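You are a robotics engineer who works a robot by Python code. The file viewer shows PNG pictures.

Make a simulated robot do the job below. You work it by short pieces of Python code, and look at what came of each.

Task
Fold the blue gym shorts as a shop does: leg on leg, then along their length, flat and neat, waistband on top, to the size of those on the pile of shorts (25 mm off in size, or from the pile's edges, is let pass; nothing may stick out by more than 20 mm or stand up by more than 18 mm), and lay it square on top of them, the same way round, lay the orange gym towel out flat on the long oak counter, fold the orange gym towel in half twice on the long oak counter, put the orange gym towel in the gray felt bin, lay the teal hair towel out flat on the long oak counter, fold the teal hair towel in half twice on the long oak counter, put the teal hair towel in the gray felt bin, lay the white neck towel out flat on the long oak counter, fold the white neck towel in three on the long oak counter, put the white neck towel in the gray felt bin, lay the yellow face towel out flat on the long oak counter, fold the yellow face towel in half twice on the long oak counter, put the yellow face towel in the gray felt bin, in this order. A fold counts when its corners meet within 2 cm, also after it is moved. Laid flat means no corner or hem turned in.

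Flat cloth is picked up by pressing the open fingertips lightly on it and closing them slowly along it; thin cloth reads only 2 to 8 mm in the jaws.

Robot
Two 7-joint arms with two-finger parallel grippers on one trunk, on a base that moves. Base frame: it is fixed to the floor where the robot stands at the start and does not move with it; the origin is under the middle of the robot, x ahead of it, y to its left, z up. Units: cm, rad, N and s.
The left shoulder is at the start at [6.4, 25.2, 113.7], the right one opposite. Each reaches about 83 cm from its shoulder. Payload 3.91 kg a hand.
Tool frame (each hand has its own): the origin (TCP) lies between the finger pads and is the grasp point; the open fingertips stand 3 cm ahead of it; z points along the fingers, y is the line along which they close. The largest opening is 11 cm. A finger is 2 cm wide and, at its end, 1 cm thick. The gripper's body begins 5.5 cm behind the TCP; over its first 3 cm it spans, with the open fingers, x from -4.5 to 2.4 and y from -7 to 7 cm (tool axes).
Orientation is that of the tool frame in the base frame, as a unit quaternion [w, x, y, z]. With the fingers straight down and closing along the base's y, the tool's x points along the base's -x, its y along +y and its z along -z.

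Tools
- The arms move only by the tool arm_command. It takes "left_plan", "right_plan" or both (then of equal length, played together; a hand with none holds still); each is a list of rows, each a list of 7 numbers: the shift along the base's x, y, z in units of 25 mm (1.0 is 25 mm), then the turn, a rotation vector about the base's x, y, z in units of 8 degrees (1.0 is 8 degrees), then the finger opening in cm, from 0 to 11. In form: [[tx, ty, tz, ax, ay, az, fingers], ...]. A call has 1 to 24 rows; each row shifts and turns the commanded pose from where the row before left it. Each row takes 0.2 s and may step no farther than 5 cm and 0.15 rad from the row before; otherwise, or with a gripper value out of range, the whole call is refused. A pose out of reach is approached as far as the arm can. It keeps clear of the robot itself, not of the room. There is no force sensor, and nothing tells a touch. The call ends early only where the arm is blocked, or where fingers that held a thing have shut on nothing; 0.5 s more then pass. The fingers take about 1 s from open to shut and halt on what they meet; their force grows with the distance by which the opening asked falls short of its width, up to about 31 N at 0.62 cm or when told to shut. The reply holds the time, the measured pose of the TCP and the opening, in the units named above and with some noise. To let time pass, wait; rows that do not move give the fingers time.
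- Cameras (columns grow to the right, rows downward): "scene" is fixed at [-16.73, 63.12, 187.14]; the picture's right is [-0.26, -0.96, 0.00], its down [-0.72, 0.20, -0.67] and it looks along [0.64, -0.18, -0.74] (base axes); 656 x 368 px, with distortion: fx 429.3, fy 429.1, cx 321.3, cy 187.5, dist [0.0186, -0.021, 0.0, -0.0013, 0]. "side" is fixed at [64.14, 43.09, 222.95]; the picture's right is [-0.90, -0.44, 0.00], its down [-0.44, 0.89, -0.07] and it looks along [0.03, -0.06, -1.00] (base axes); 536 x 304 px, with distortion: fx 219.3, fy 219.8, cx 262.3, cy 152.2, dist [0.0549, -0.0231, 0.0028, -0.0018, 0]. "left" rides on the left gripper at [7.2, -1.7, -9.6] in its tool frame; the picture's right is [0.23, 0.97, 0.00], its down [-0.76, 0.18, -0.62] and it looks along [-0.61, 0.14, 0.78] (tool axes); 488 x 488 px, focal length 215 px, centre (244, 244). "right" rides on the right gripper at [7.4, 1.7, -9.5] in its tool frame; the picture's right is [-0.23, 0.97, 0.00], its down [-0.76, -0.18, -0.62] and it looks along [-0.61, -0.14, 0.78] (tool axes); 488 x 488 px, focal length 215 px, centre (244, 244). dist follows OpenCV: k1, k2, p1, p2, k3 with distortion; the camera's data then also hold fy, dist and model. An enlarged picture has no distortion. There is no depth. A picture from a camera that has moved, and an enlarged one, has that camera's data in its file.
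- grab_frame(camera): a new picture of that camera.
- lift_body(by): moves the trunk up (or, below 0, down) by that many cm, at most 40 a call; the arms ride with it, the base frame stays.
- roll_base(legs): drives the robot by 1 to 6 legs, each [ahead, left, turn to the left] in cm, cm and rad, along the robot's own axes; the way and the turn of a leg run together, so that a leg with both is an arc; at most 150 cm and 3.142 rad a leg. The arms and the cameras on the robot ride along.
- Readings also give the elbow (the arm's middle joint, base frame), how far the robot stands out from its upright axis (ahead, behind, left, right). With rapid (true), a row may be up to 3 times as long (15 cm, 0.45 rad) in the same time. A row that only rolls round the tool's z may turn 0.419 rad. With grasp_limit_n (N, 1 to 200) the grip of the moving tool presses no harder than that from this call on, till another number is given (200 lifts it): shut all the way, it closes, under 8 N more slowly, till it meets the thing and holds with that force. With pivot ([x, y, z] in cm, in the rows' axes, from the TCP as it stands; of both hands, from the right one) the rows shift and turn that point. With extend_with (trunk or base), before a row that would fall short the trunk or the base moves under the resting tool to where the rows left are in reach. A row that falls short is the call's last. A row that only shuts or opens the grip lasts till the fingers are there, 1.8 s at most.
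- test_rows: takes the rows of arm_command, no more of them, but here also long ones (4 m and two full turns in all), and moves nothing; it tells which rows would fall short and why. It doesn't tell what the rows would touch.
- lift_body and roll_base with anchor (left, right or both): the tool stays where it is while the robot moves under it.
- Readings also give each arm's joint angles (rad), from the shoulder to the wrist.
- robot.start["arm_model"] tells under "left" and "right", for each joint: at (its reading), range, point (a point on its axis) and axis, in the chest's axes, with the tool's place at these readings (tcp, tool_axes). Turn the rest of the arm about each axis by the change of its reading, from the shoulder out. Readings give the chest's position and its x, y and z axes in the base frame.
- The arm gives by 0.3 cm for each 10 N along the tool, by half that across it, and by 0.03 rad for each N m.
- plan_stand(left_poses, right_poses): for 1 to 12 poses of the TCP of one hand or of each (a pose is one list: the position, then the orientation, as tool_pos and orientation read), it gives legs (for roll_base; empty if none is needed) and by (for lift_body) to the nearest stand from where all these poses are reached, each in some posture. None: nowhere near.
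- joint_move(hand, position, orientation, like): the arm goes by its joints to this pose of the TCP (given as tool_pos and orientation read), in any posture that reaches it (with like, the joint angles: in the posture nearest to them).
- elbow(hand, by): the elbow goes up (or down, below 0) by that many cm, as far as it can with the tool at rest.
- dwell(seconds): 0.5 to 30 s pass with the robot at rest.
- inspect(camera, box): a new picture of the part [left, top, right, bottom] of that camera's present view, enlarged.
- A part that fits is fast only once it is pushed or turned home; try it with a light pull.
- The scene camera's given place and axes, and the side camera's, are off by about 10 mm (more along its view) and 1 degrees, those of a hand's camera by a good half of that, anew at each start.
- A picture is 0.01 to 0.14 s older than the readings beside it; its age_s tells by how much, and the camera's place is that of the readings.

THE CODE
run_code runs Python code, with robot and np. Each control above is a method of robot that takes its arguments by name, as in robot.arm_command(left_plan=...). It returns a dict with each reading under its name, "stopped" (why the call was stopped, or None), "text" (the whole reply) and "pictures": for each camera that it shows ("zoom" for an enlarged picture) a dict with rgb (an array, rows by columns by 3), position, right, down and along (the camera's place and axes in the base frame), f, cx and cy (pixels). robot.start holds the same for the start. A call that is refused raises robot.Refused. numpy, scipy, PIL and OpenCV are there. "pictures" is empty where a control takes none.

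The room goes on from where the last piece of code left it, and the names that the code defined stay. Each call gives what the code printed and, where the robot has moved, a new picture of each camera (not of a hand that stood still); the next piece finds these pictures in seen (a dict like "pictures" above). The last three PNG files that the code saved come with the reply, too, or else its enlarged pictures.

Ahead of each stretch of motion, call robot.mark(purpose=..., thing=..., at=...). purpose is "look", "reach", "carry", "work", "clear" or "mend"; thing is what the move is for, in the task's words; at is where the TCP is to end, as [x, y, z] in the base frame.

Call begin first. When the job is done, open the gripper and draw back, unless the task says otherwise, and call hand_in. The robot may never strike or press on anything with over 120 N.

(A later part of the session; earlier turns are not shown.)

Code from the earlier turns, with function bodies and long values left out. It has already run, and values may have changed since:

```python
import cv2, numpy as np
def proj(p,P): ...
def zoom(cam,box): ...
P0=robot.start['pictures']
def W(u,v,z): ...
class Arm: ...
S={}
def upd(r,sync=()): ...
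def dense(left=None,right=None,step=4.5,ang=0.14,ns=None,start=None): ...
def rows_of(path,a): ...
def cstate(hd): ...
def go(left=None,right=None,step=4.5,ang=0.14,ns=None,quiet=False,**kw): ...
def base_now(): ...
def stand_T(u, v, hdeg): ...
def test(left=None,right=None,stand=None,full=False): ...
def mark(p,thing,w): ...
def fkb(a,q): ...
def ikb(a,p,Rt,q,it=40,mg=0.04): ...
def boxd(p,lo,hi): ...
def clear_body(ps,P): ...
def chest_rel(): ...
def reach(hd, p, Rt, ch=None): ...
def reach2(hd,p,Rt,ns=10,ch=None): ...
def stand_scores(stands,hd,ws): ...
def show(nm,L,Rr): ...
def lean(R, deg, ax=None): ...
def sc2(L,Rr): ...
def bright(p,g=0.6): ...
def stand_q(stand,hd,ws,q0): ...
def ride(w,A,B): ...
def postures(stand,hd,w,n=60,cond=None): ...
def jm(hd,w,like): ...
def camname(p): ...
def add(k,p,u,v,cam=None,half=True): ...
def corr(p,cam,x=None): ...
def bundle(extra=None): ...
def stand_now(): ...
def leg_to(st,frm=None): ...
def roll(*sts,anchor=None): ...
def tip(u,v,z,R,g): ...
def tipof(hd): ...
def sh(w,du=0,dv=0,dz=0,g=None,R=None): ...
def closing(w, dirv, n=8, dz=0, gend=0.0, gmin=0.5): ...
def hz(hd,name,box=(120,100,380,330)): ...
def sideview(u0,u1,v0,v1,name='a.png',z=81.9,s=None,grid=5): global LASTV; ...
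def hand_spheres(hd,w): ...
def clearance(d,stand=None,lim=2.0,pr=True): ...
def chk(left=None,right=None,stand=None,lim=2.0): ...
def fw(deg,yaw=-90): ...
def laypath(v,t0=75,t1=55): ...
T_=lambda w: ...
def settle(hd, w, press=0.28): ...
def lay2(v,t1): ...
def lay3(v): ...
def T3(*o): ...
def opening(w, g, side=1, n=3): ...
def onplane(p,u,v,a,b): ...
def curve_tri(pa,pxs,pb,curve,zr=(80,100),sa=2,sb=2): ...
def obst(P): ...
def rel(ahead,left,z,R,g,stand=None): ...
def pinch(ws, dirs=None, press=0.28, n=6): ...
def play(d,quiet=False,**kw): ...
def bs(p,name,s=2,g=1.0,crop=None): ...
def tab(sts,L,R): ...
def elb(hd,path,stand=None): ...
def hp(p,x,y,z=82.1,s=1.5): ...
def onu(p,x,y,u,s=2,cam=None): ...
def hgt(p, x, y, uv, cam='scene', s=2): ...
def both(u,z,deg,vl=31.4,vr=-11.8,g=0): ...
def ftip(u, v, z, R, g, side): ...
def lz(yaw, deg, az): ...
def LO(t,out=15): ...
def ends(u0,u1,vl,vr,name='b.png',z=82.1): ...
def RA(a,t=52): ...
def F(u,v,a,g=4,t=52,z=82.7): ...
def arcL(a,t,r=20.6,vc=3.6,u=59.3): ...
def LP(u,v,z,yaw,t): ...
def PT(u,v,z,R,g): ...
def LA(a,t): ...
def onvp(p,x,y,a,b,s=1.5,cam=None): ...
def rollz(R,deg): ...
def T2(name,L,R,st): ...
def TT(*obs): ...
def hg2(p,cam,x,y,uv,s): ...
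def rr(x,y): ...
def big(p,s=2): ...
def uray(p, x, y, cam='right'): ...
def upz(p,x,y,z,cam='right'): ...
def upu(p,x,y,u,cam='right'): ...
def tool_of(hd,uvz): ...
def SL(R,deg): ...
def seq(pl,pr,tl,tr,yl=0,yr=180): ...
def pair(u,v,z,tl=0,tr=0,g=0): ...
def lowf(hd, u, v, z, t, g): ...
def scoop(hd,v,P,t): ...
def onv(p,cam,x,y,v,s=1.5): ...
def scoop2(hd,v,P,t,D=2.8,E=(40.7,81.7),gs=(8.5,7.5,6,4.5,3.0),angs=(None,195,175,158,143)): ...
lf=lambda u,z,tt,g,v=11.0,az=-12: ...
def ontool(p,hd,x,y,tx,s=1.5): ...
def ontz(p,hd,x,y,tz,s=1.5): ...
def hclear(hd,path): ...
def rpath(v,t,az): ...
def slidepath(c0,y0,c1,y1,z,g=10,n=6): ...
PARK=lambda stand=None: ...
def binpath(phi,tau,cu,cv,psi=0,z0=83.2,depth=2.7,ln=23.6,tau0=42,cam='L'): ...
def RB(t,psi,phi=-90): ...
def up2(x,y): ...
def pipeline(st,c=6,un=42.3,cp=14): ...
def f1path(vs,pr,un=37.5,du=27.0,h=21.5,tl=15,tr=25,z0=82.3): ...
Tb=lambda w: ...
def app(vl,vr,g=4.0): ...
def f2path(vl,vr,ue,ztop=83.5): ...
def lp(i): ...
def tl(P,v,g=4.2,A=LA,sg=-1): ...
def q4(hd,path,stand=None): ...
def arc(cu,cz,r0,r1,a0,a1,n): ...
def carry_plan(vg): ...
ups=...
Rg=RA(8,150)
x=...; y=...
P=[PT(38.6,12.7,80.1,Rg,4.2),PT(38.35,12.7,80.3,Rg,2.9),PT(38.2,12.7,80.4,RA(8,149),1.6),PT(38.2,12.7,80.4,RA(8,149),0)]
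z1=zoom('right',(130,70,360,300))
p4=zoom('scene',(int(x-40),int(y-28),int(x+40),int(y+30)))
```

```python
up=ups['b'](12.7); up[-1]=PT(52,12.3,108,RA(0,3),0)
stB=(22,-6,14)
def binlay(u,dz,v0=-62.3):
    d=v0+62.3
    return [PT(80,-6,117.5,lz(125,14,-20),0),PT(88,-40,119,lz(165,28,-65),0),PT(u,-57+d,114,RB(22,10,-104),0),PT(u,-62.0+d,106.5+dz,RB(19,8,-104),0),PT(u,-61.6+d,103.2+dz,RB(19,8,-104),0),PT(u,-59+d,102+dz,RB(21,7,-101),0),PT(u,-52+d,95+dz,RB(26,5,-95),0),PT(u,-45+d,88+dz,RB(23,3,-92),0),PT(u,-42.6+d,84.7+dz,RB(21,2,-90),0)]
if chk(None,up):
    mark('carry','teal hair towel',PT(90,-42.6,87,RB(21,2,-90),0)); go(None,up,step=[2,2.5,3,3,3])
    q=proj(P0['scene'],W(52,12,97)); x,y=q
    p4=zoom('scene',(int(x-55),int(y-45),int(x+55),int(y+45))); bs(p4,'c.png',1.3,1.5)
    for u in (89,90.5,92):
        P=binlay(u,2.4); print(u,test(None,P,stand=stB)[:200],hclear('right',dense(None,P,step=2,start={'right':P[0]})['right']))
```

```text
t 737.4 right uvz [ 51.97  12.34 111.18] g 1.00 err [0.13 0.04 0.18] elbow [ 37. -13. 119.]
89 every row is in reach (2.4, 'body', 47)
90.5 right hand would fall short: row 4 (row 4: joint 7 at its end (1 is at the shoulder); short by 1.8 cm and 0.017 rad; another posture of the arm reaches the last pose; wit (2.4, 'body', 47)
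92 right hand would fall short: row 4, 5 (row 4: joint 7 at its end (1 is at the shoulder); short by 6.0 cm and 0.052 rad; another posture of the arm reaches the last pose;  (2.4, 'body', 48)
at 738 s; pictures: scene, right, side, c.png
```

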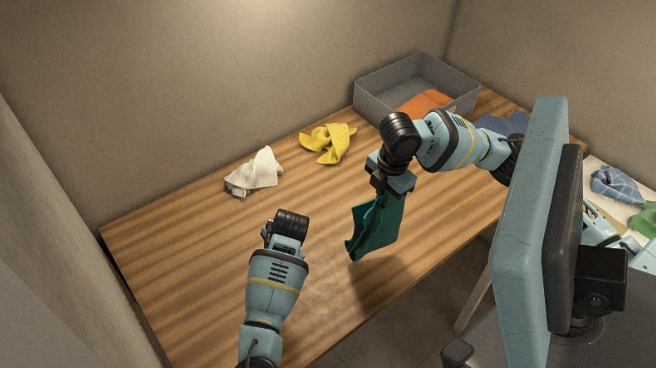

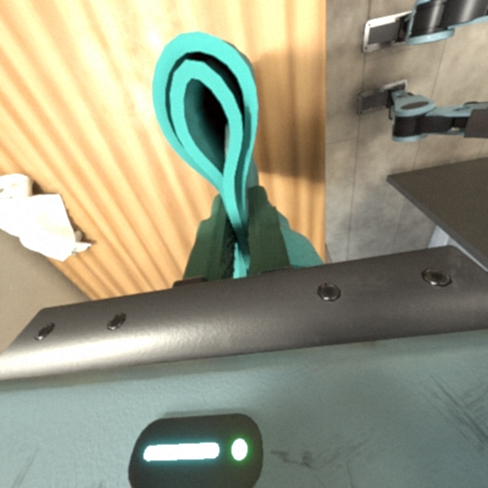

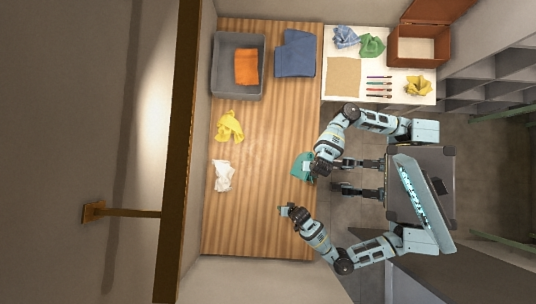

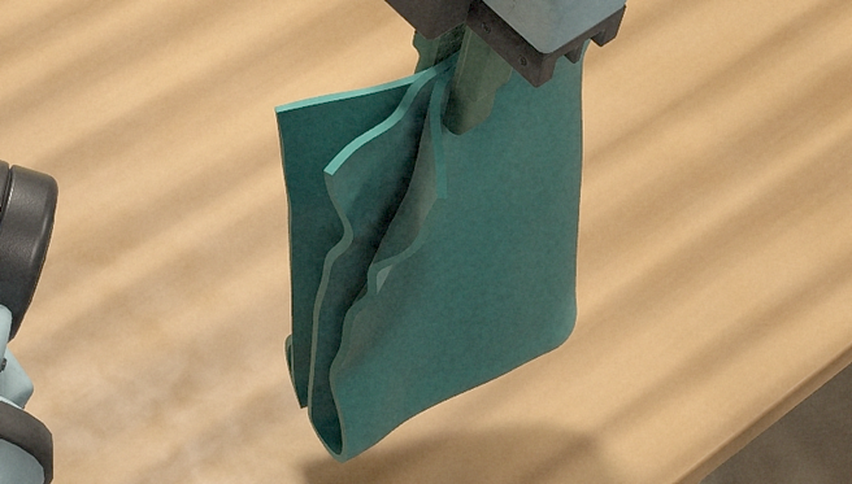

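```python
sideview(38,62,0,28,'a.png',z=105,s=32,grid=2)
q=proj(P0['scene'],W(52,18,103)); x,y=q
p4=zoom('scene',(int(x-32),int(y-22),int(x+32),int(y+30))); bs(p4,'c.png',1.5,1.7)
z1=zoom('left',(0,150,300,450)); bs(z1,'b.png',1.8,1.5)
```

```text
at 741 s; pictures: a.png, c.png, b.png
```

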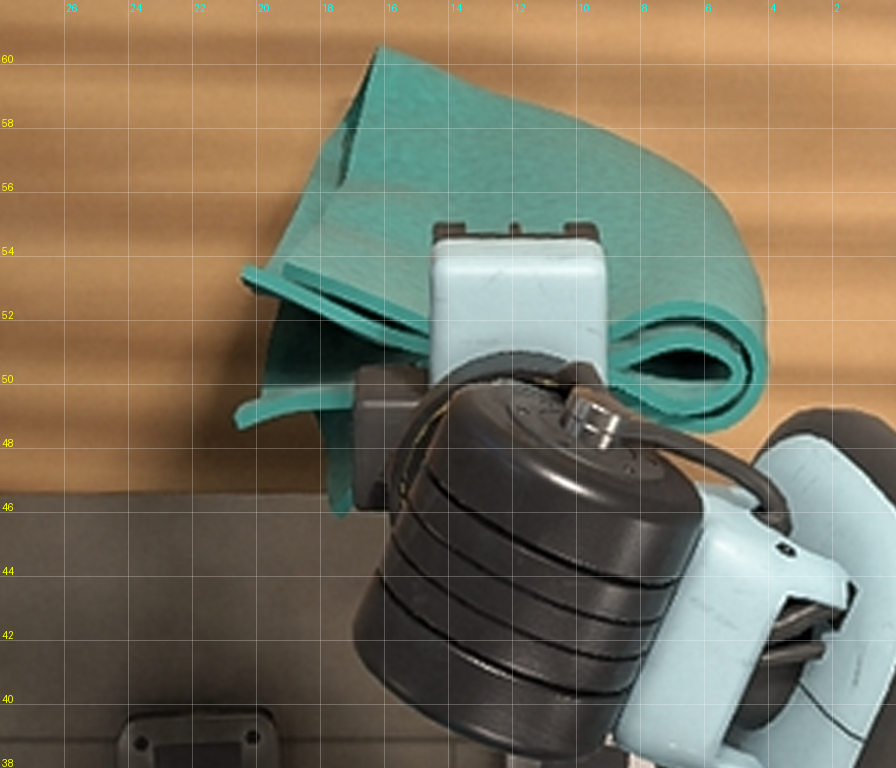

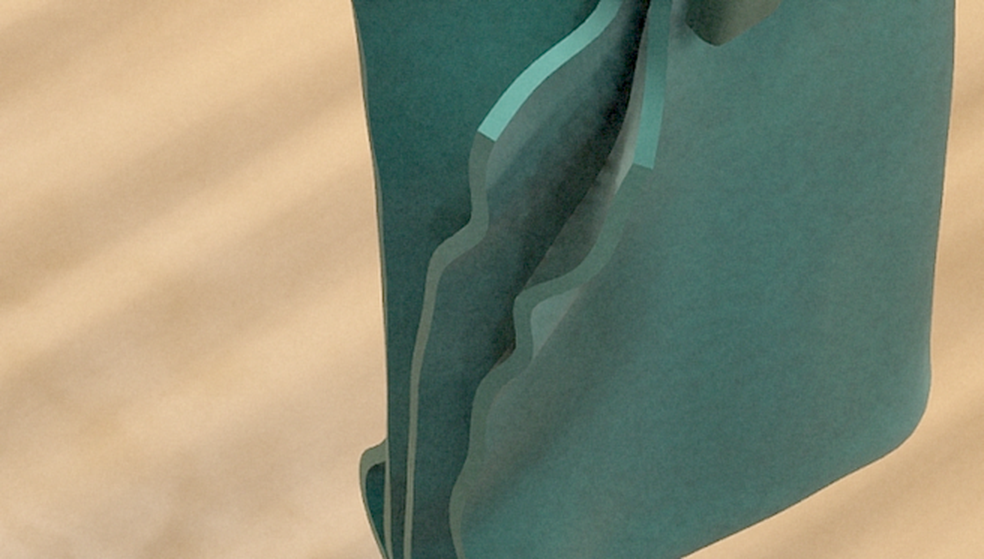

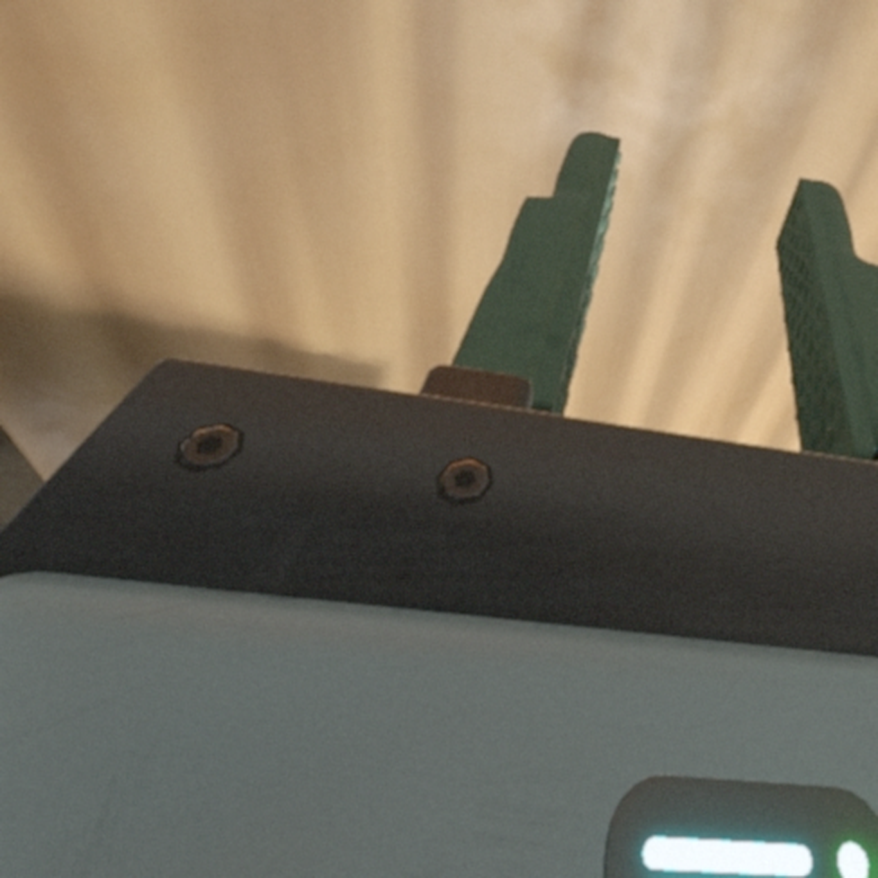

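```python
roll(stB)
P=[PT(80,-6,117.8,lz(125,20,-40),0),PT(87,-30,120,lz(160,42,-92),0),PT(88.5,-45,119,RB(48,8,-104),0),PT(89,-54,116,RB(34,9,-104),0)]
print(test(None,P+binlay(89,2.4)[3:]))
d=dense(None,P,step=2); print(hclear('right',d['right'])); clearance(d)
```

```text
t 745.4 None stand (np.float64(21.58), np.float64(-5.46), np.float64(14.38)) chest [ 26.2  -4.6 114.2]
left uvz [79.06 28.52 96.01] g 3.94 err [0. 0. 0.] elbow [ 47.  42. 109.]
right uvz [ 74.92   2.9  111.22] g 1.00 err [0. 0. 0.] elbow [ 67. -25. 119.]
every row is in reach
(23.2, 'finger', 32)
at 745 s; pictures: scene, right, left, side
```

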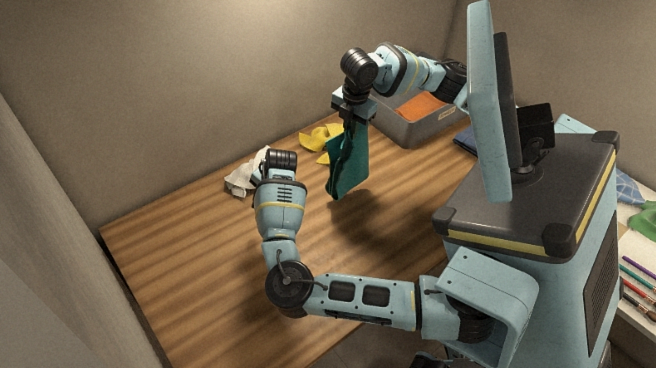

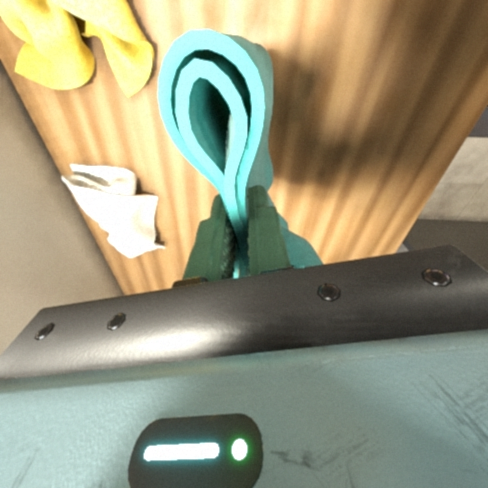

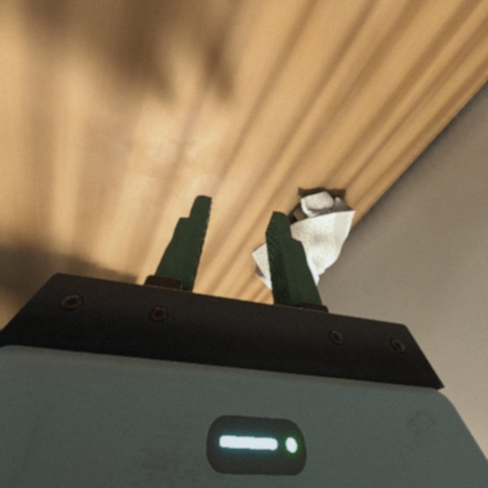

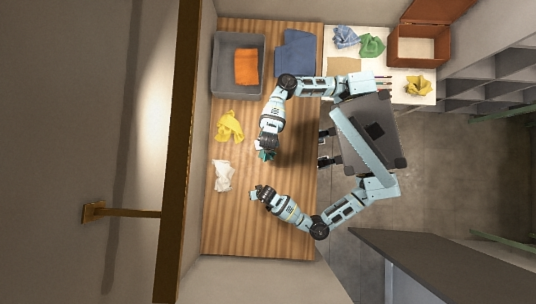

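```python
go(None,P,step=[3.5,3.5,3,2.2])
r=robot.dwell(seconds=0.6); upd(r)
sideview(72,106,-68,-36,'a.png',z=112,s=26,grid=2)
q=proj(P0['scene'],W(88,-54,105)); x,y=q
p4=zoom('scene',(int(x-42),max(0,int(y-34)),int(x+42),int(y+40))); bs(p4,'c.png',1.5,1.7)
pr_=hz('right','b.png',(60,0,420,360))
```

```text
t 752.5 right uvz [ 89.06 -52.38 118.45] g 1.00 err [ 0.12 -0.1  -0.01] elbow [ 59. -46. 127.]
at 754 s; pictures: scene, right, side, a.png, c.png, b.png
```

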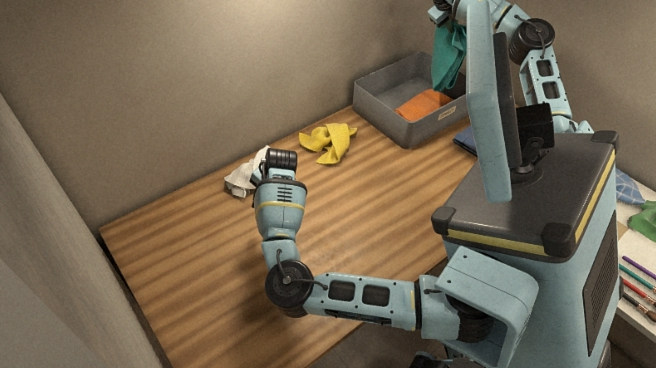

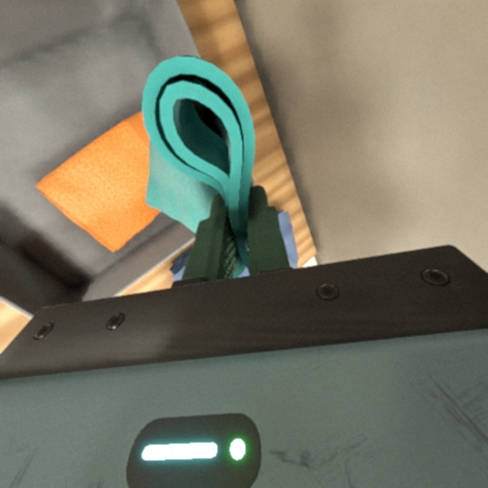

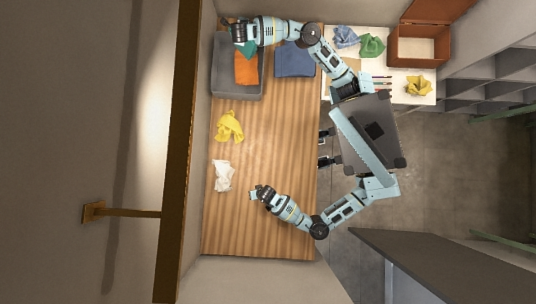

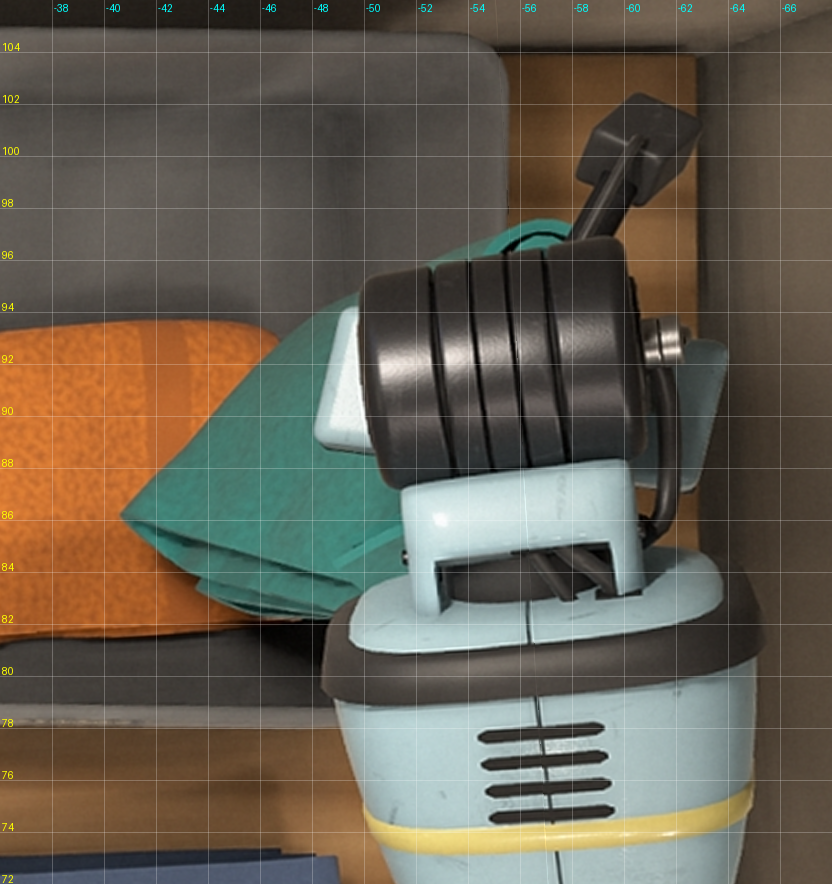

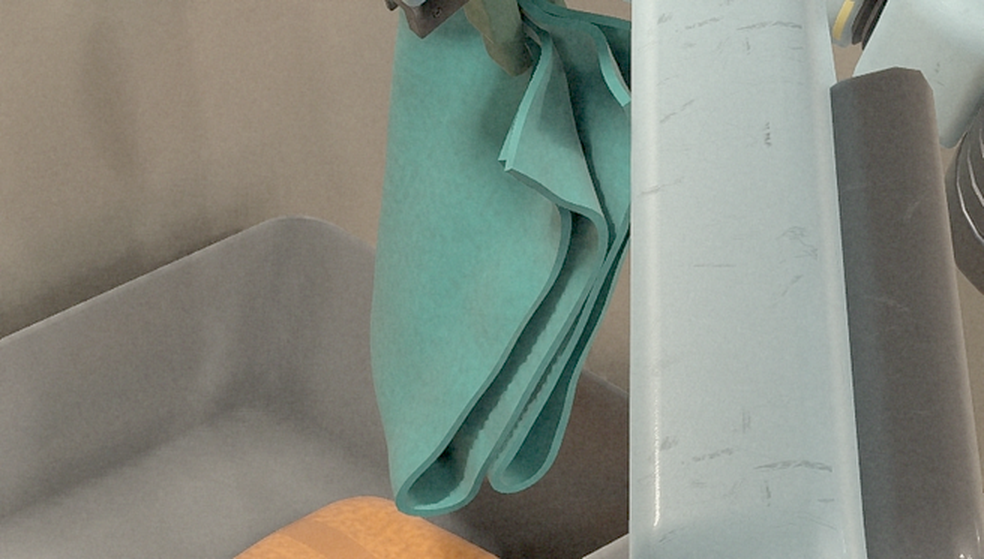

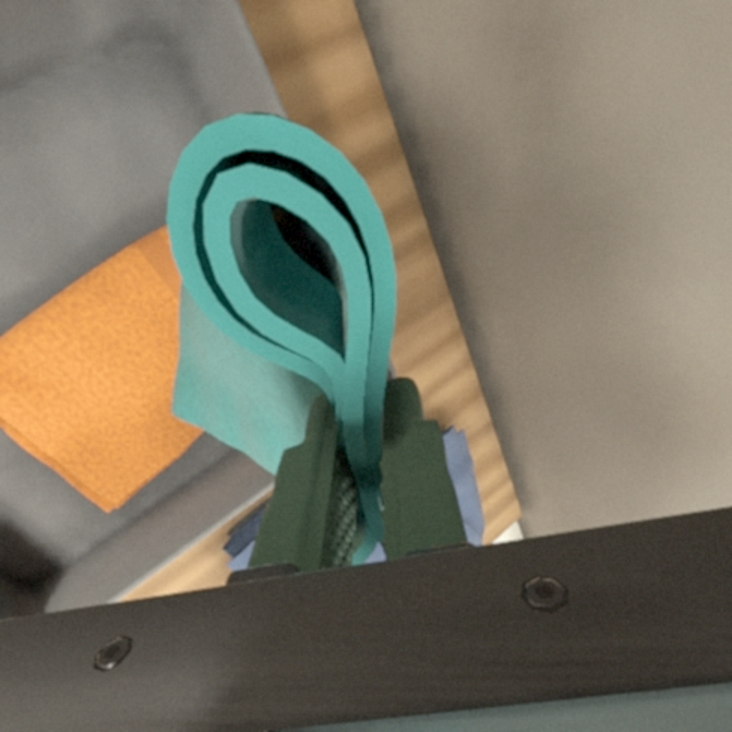

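```python
print('n tail',TT((p4,'scene',405,505,1.5),(pr_,'right',174,412,1.5)),hg2(p4,'scene',405,505,(86.2,-40.6),1.5))
print('n corner',hg2(p4,'scene',500,160,(84.4,-48.9),1.5))
for uv in ((94,-48.5),(95.5,-51.5),(92.5,-46.5)): print('tube corner',uv,hg2(p4,'scene',372,345,uv,1.5))
for z in (94,95,96): print('f tail',z,hp(corr(p4,'scene'),510,488,z,1.5))
print(tipof('right'),np.round(S['right_joint angles'],2),S["right joints allow a turn about the tool's z of"])
for ph,t,ps in ((-100,14,8),(-96,14,8),(-100,14,12),(-96,14,14),(-104,14,8),(-92,14,16)):
    print(ph,t,ps,test(None,[PT(88,-60,112,RB(t,ps,ph),0),PT(88,-64,108,RB(t,ps,ph),0),PT(88,-64,106,RB(t,ps,ph),0)])[:120])
```

```text
n tail (array([ 87.7, -50.7,  93.3]), 0.62) (array([ 87.5, -50.3,  93.5]), 1.27)
n corner (array([ 84.3, -47.6, 114.2]), 0.17)
tube corner (94, -48.5) (array([ 96.7, -58.6,  94.6]), 0.35)
tube corner (95.5, -51.5) (array([ 99.4, -63.3,  91.5]), 0.89)
tube corner (92.5, -46.5) (array([ 94.5, -55.1,  97. ]), 0.76)
f tail 94 [ 84.62886991 -55.47646385]
f tail 95 [ 83.81375586 -54.17784367]
f tail 96 [ 82.99864181 -52.87922348]
[ 89.11 -54.12 115.88] [ 2.72  0.84 -2.18  0.95  1.34 -1.86 -2.85] [5.76, -0.175]
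-100 14 8 right hand would fall short: row 1, 2, 3 (row 1: joint 7 at its end (1 is at the shoulder); short by 1.1 cm and 0.052 ra
-96 14 8 right hand would fall short: row 1, 2, 3 (row 1: joint 7 at its end (1 is at the shoulder); short by 2.3 cm and 0.105 ra
-100 14 12 right hand would fall short: row 2, 3 (row 2: joint 7 at its end (1 is at the shoulder); short by 4.3 cm and 0.0 rad; an
-96 14 14 right hand would fall short: row 1, 2, 3 (row 1: joint 1, 7 at its end (1 is at the shoulder); short by 0.7 cm and 0.035
-104 14 8 right hand would fall short: row 2, 3 (row 2: joint 7 at its end (1 is at the shoulder); short by 4.4 cm and 0.0 rad; an
-92 14 16 right hand would fall short: row 1, 2, 3 (row 1: joint 7 at its end (1 is at the shoulder); short by 1.7 cm and 0.087 ra
at 755 s; pictures: scene, side
```

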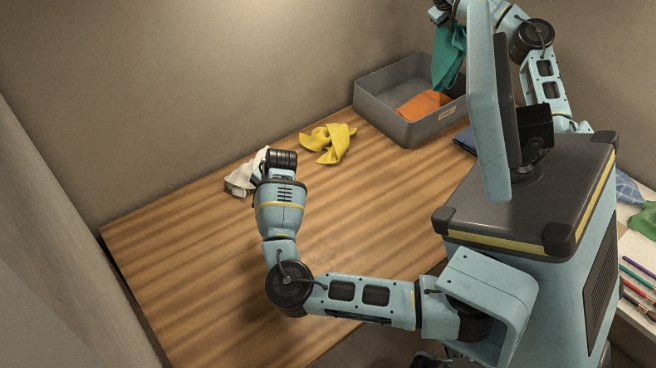

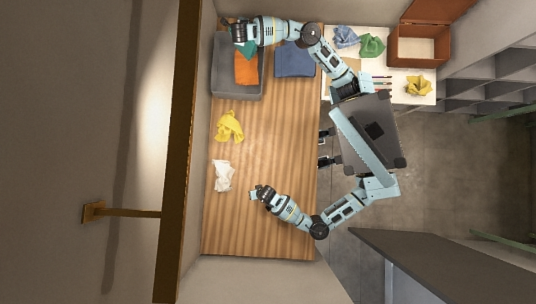

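```python
def revlay(u,v0,dz=2.4,ps=-3,tf=12):
    return [PT(u,v0,112,RB(10,ps,116),0),PT(u,v0,103.4+dz,RB(10,ps,116),0),PT(u,v0-3,101.6+dz,RB(11,ps,110),0),PT(u,v0-10,94.6+dz,RB(12,ps,98),0),PT(u,v0-17,87.8+dz,RB(tf,ps,92),0),PT(u,v0-19.9,84.7+dz,RB(tf,ps,90),0)]
turn=[PT(89,-48,118,lz(120,14,-130),0),PT(89,-41,117,lz(65,10,150),0)]
for u,v0,ps,tf in ((88,-37,-3,12),(88,-37,-8,12),(88,-35,-5,12),(87.5,-35,-8,18),(88,-37,0,5)):
    P=revlay(u,v0,ps=ps,tf=tf); rl=[PT(u,v0-22.1,87.4,RB(4,ps,90),4.8)]
    d=dense(None,turn+P+rl,step=2)['right']
    print(u,v0,ps,tf,test(None,turn+P+rl)[:160],hclear('right',d),len(d))
```

```text
88 -37 -3 12 right hand would fall short: row 1, 2, 3 (row 1: joint 6 at its end (1 is at the shoulder); short by 1.6 cm and 0.262 rad; another posture of the arm reaches th (0.4, 'body', 37) 39
88 -37 -8 12 right hand would fall short: row 1, 2, 3 (row 1: joint 6 at its end (1 is at the shoulder); short by 1.6 cm and 0.262 rad; another posture of the arm reaches th (0.4, 'body', 38) 40
88 -35 -5 12 right hand would fall short: row 1, 2, 3 (row 1: joint 6 at its end (1 is at the shoulder); short by 1.6 cm and 0.262 rad; another posture of the arm reaches th (2.0, 'body', 38) 39
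87.5 -35 -8 18 right hand would fall short: row 1, 2, 3 (row 1: joint 6 at its end (1 is at the shoulder); short by 1.6 cm and 0.262 rad; another posture of the arm reaches th (1.3, 'body', 39) 42
88 -37 0 5 right hand would fall short: row 1, 2, 3 (row 1: joint 6 at its end (1 is at the shoulder); short by 1.6 cm and 0.262 rad; another posture of the arm reaches th (1.1, 'body', 39) 40
at 755 s; pictures: scene, side
```

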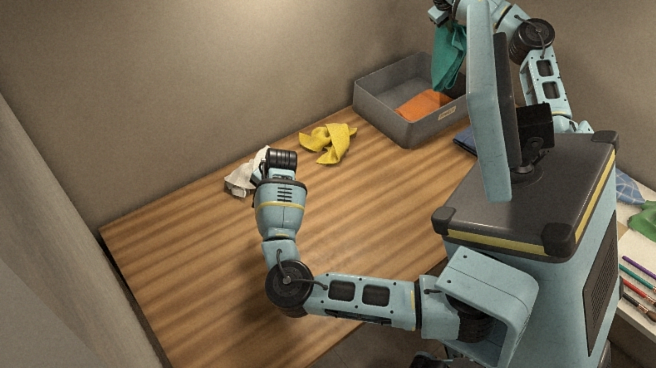

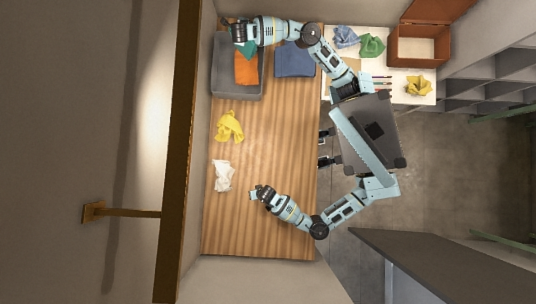

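```python
def revlay(u,v0,dz=2.4,ps=-6,tf=12):
    return [PT(u+.5,v0,108.5,RB(8,ps-4,116),0),PT(u,v0,103.4+dz,RB(9,ps-3,116),0),PT(u,v0-3,101.6+dz,RB(10,ps-2,110),0),PT(u,v0-10,94.6+dz,RB(12,ps,98),0),PT(u,v0-17,87.8+dz,RB(tf,ps,92),0),PT(u,v0-19.9,84.7+dz,RB(tf,ps,90),0)]
for zt,ln in ((113,12),(111,8),(111,14)):
  turn=[PT(91,-49,zt+1,lz(125,ln+4,-70),0),PT(91.5,-43,zt,lz(75,ln,-10),0)]
  for u,v0,ps,tf in ((88,-36,-4,10),(88,-36,-8,10)):
    P=revlay(u,v0,ps=ps,tf=tf); rl=[PT(u,v0-22.1,87.4,RB(4,ps,90),4.8)]
    d=dense(None,turn+P+rl,step=2)['right']
    print(zt,ln,u,v0,ps,tf,test(None,turn+P+rl)[:140],hclear('right',d),len(d))
```

```text
113 12 88 -36 -4 10 every row is in reach (1.3, 'body', 38) 39
113 12 88 -36 -8 10 every row is in reach (1.2, 'body', 38) 39
111 8 88 -36 -4 10 every row is in reach (1.3, 'body', 38) 39
111 8 88 -36 -8 10 every row is in reach (1.2, 'body', 38) 39
111 14 88 -36 -4 10 every row is in reach (1.3, 'body', 38) 39
111 14 88 -36 -8 10 every row is in reach (1.2, 'body', 38) 39
at 755 s; pictures: scene, side
```

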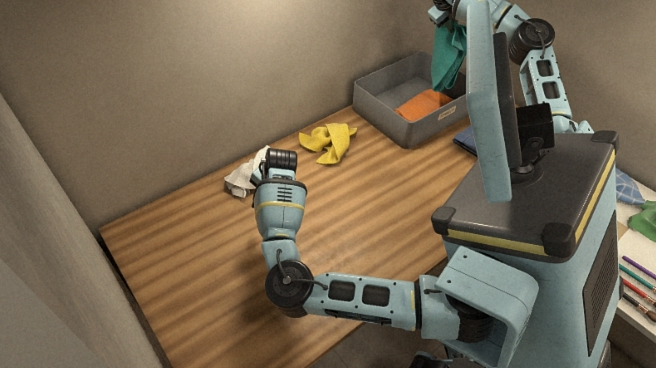

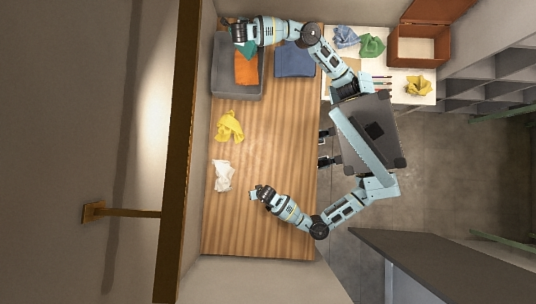

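```python
P=[PT(91,-49,113,lz(125,13,-70),0),PT(91.5,-43,111.5,lz(75,8,-10),0),PT(89,-38,109.8,RB(8,-8,114),0)]
if chk(None,P):
    go(None,P,step=2.5,ang=0.11)
    r=robot.dwell(seconds=0.6); upd(r)
    sideview(74,106,-54,-22,'a.png',z=90,s=26,grid=2)
    q=proj(P0['scene'],W(89,-38,99)); x,y=q
    p4=zoom('scene',(int(x-42),max(0,int(y-38)),int(x+42),int(y+38))); bs(p4,'c.png',1.5,1.7)
    pr_=hz('right','b.png',(60,0,420,360))
```

```text
t 760.9 right uvz [ 88.9  -38.66 112.69] g 0.98 err [ 0.12 -0.12 -0.05] elbow [ 59. -49. 123.]
at 762 s; pictures: scene, right, side, a.png, c.png, b.png
```

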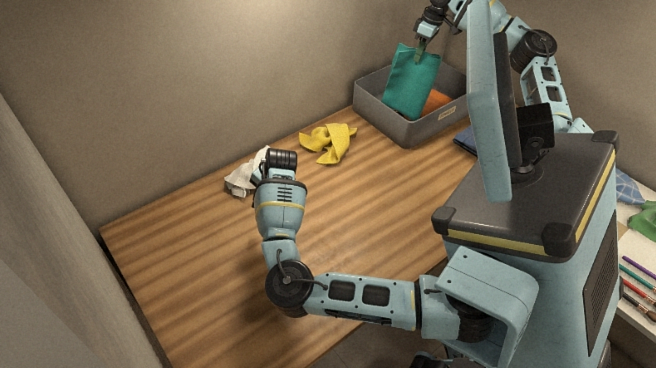

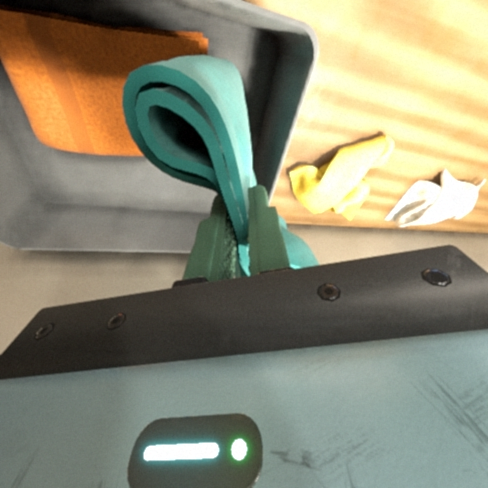

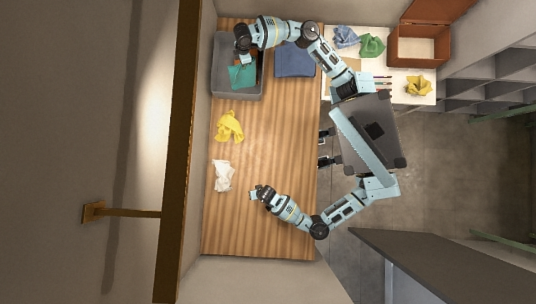

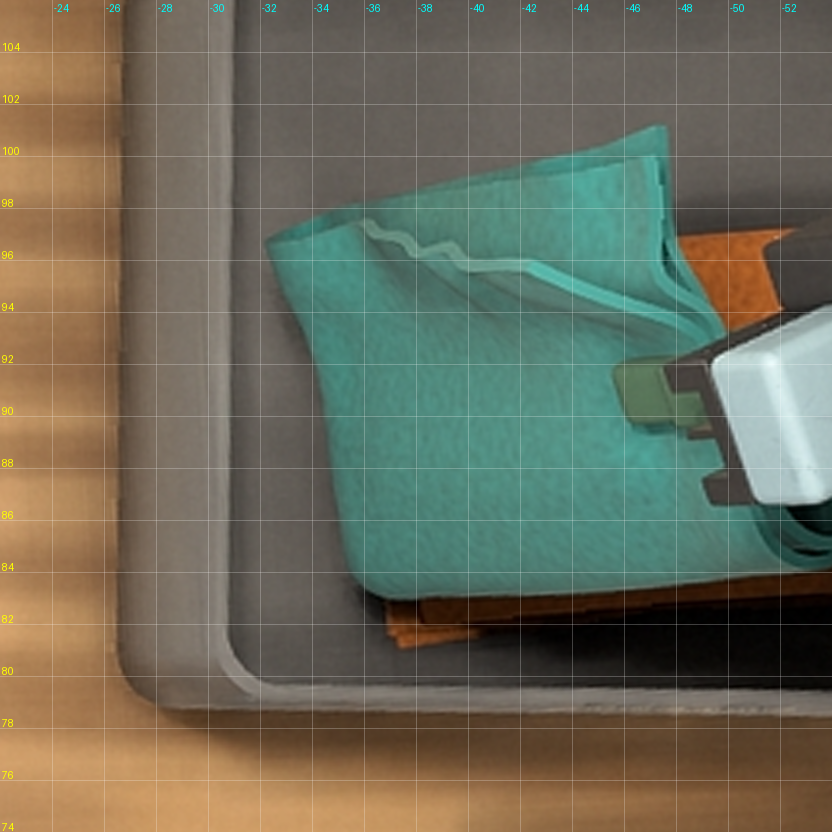

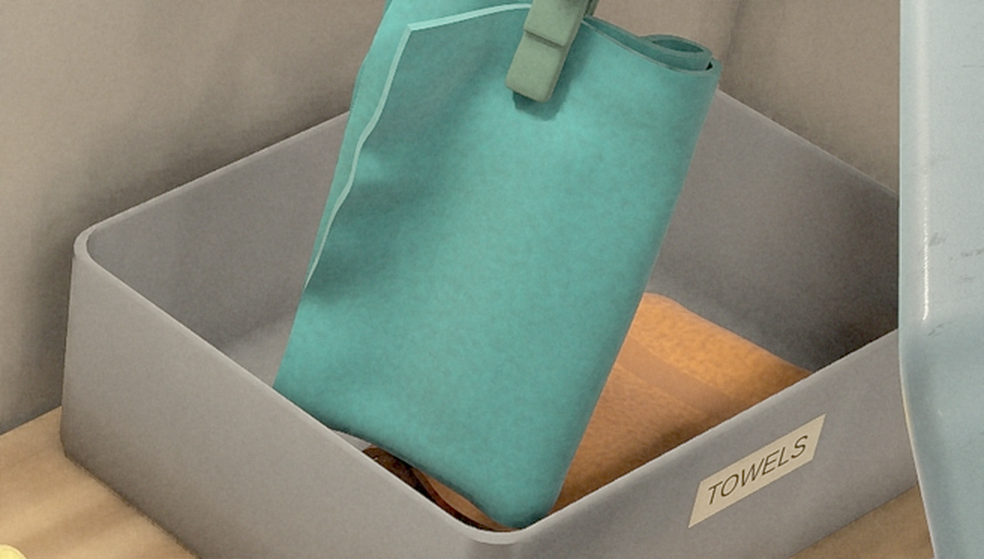

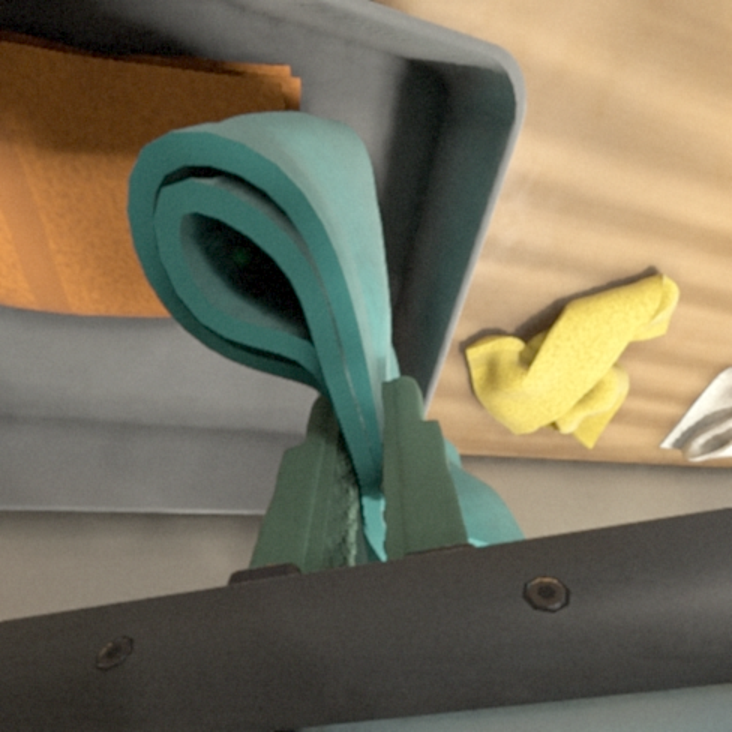

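```python
P=[PT(88.5,-37.5,105.6,RB(9,-7,112),0),PT(88.3,-39.3,103.4,RB(10,-6,108),0),PT(88.1,-42.3,100.6,RB(11,-5,101),0),PT(88,-48.3,95,RB(14,-4,93),0),PT(88,-52.3,91.2,RB(16,-4,91),0)]
print(hclear('right',dense(None,P,step=2)['right']))
if chk(None,P):
    go(None,P,step=1.5)
    sideview(76,106,-64,-28,'a.png',z=86,s=26,grid=2)
    q=proj(P0['scene'],W(89,-46,90)); x,y=q
    p4=zoom('scene',(int(x-40),max(0,int(y-34)),int(x+40),int(y+26))); bs(p4,'c.png',1.5,1.5)
    pr_=hz('right','b.png',(100,0,488,388))
```

```text
(5.8, 'body', 15)
t 767.6 right uvz [ 88.   -53.3   94.06] g 0.98 err [ 0.2  -0.17 -0.02] elbow [ 56. -54. 115.]
at 768 s; pictures: scene, right, side, a.png, c.png, b.png
```

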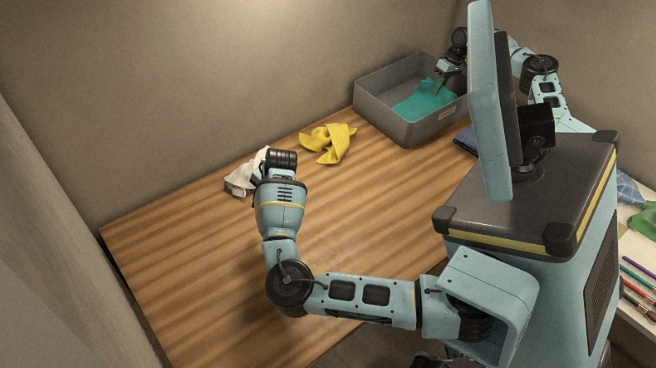

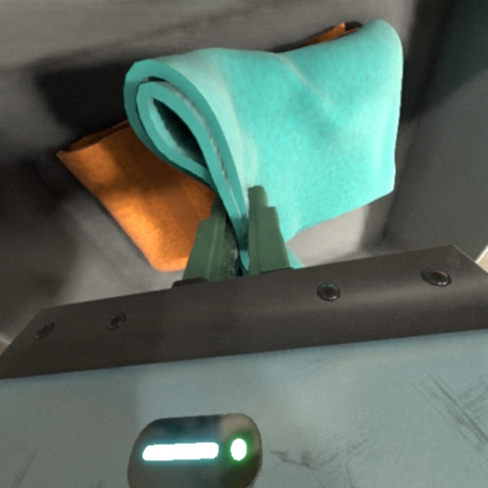

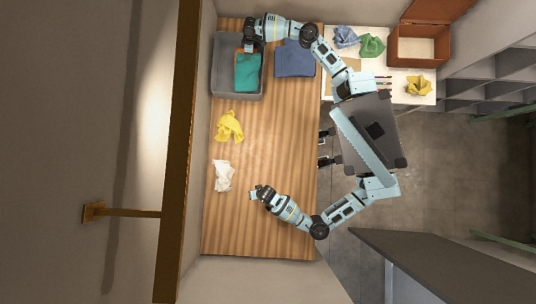

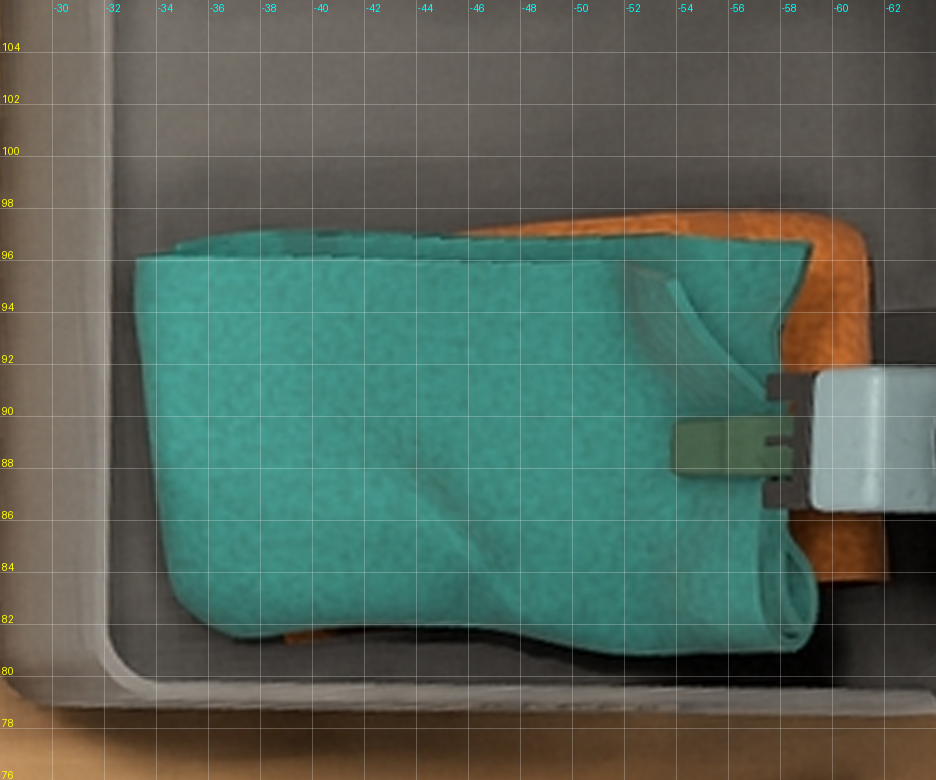

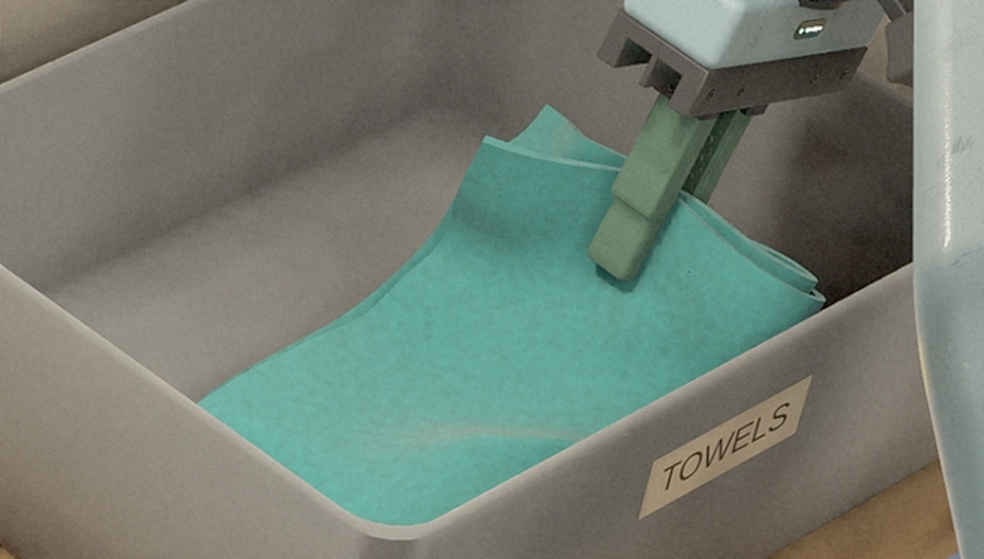

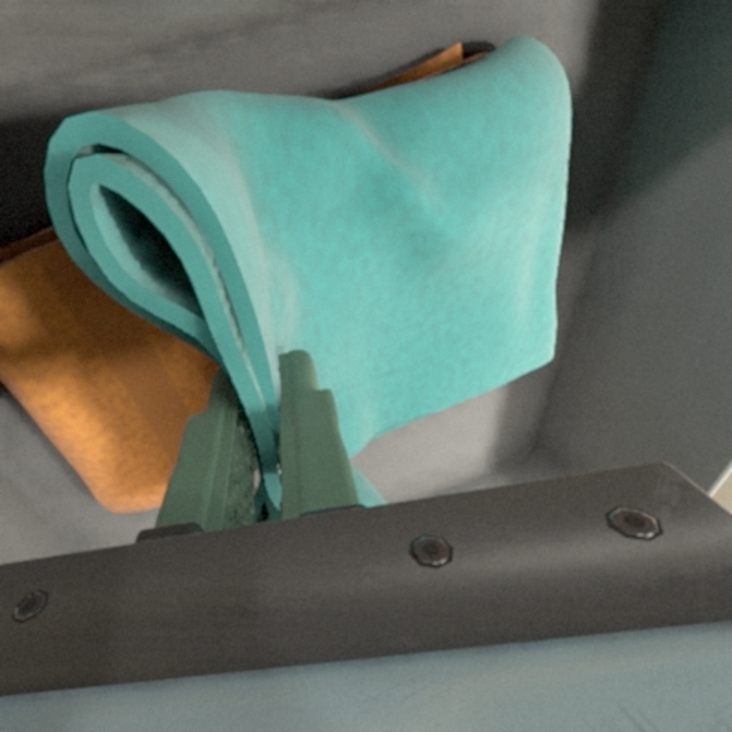

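```python
P=[PT(88,-53.8,89.3,RB(20,-3,90),0),PT(88,-54.8,87.5,RB(22,-2,90),0)]
print(hclear('right',dense(None,P,step=1)['right']))
if chk(None,P):
    go(None,P,step=1.0)
    sideview(76,106,-68,-32,'a.png',z=87,s=26,grid=2)
    q=proj(P0['scene'],W(92,-52,88)); x,y=q
    p4=zoom('scene',(int(x-28),max(0,int(y-24)),int(x+32),int(y+18))); bs(p4,'c.png',1.5,1.5)
    pr_=hz('right','b.png',(100,0,488,388)); print(tipof('right'))
```

```text
(1.0, 'body', 5)
CLOSE {('right', 'bin'): (1.0, 'body', 2)}
t 769.6 right uvz [ 88.06 -56.08  90.26] g 0.98 err [ 0.16 -0.15 -0.02] elbow [ 60. -50. 112.]
[ 88.16 -54.96  87.45]
at 770 s; pictures: scene, right, side, a.png, c.png, b.png
```

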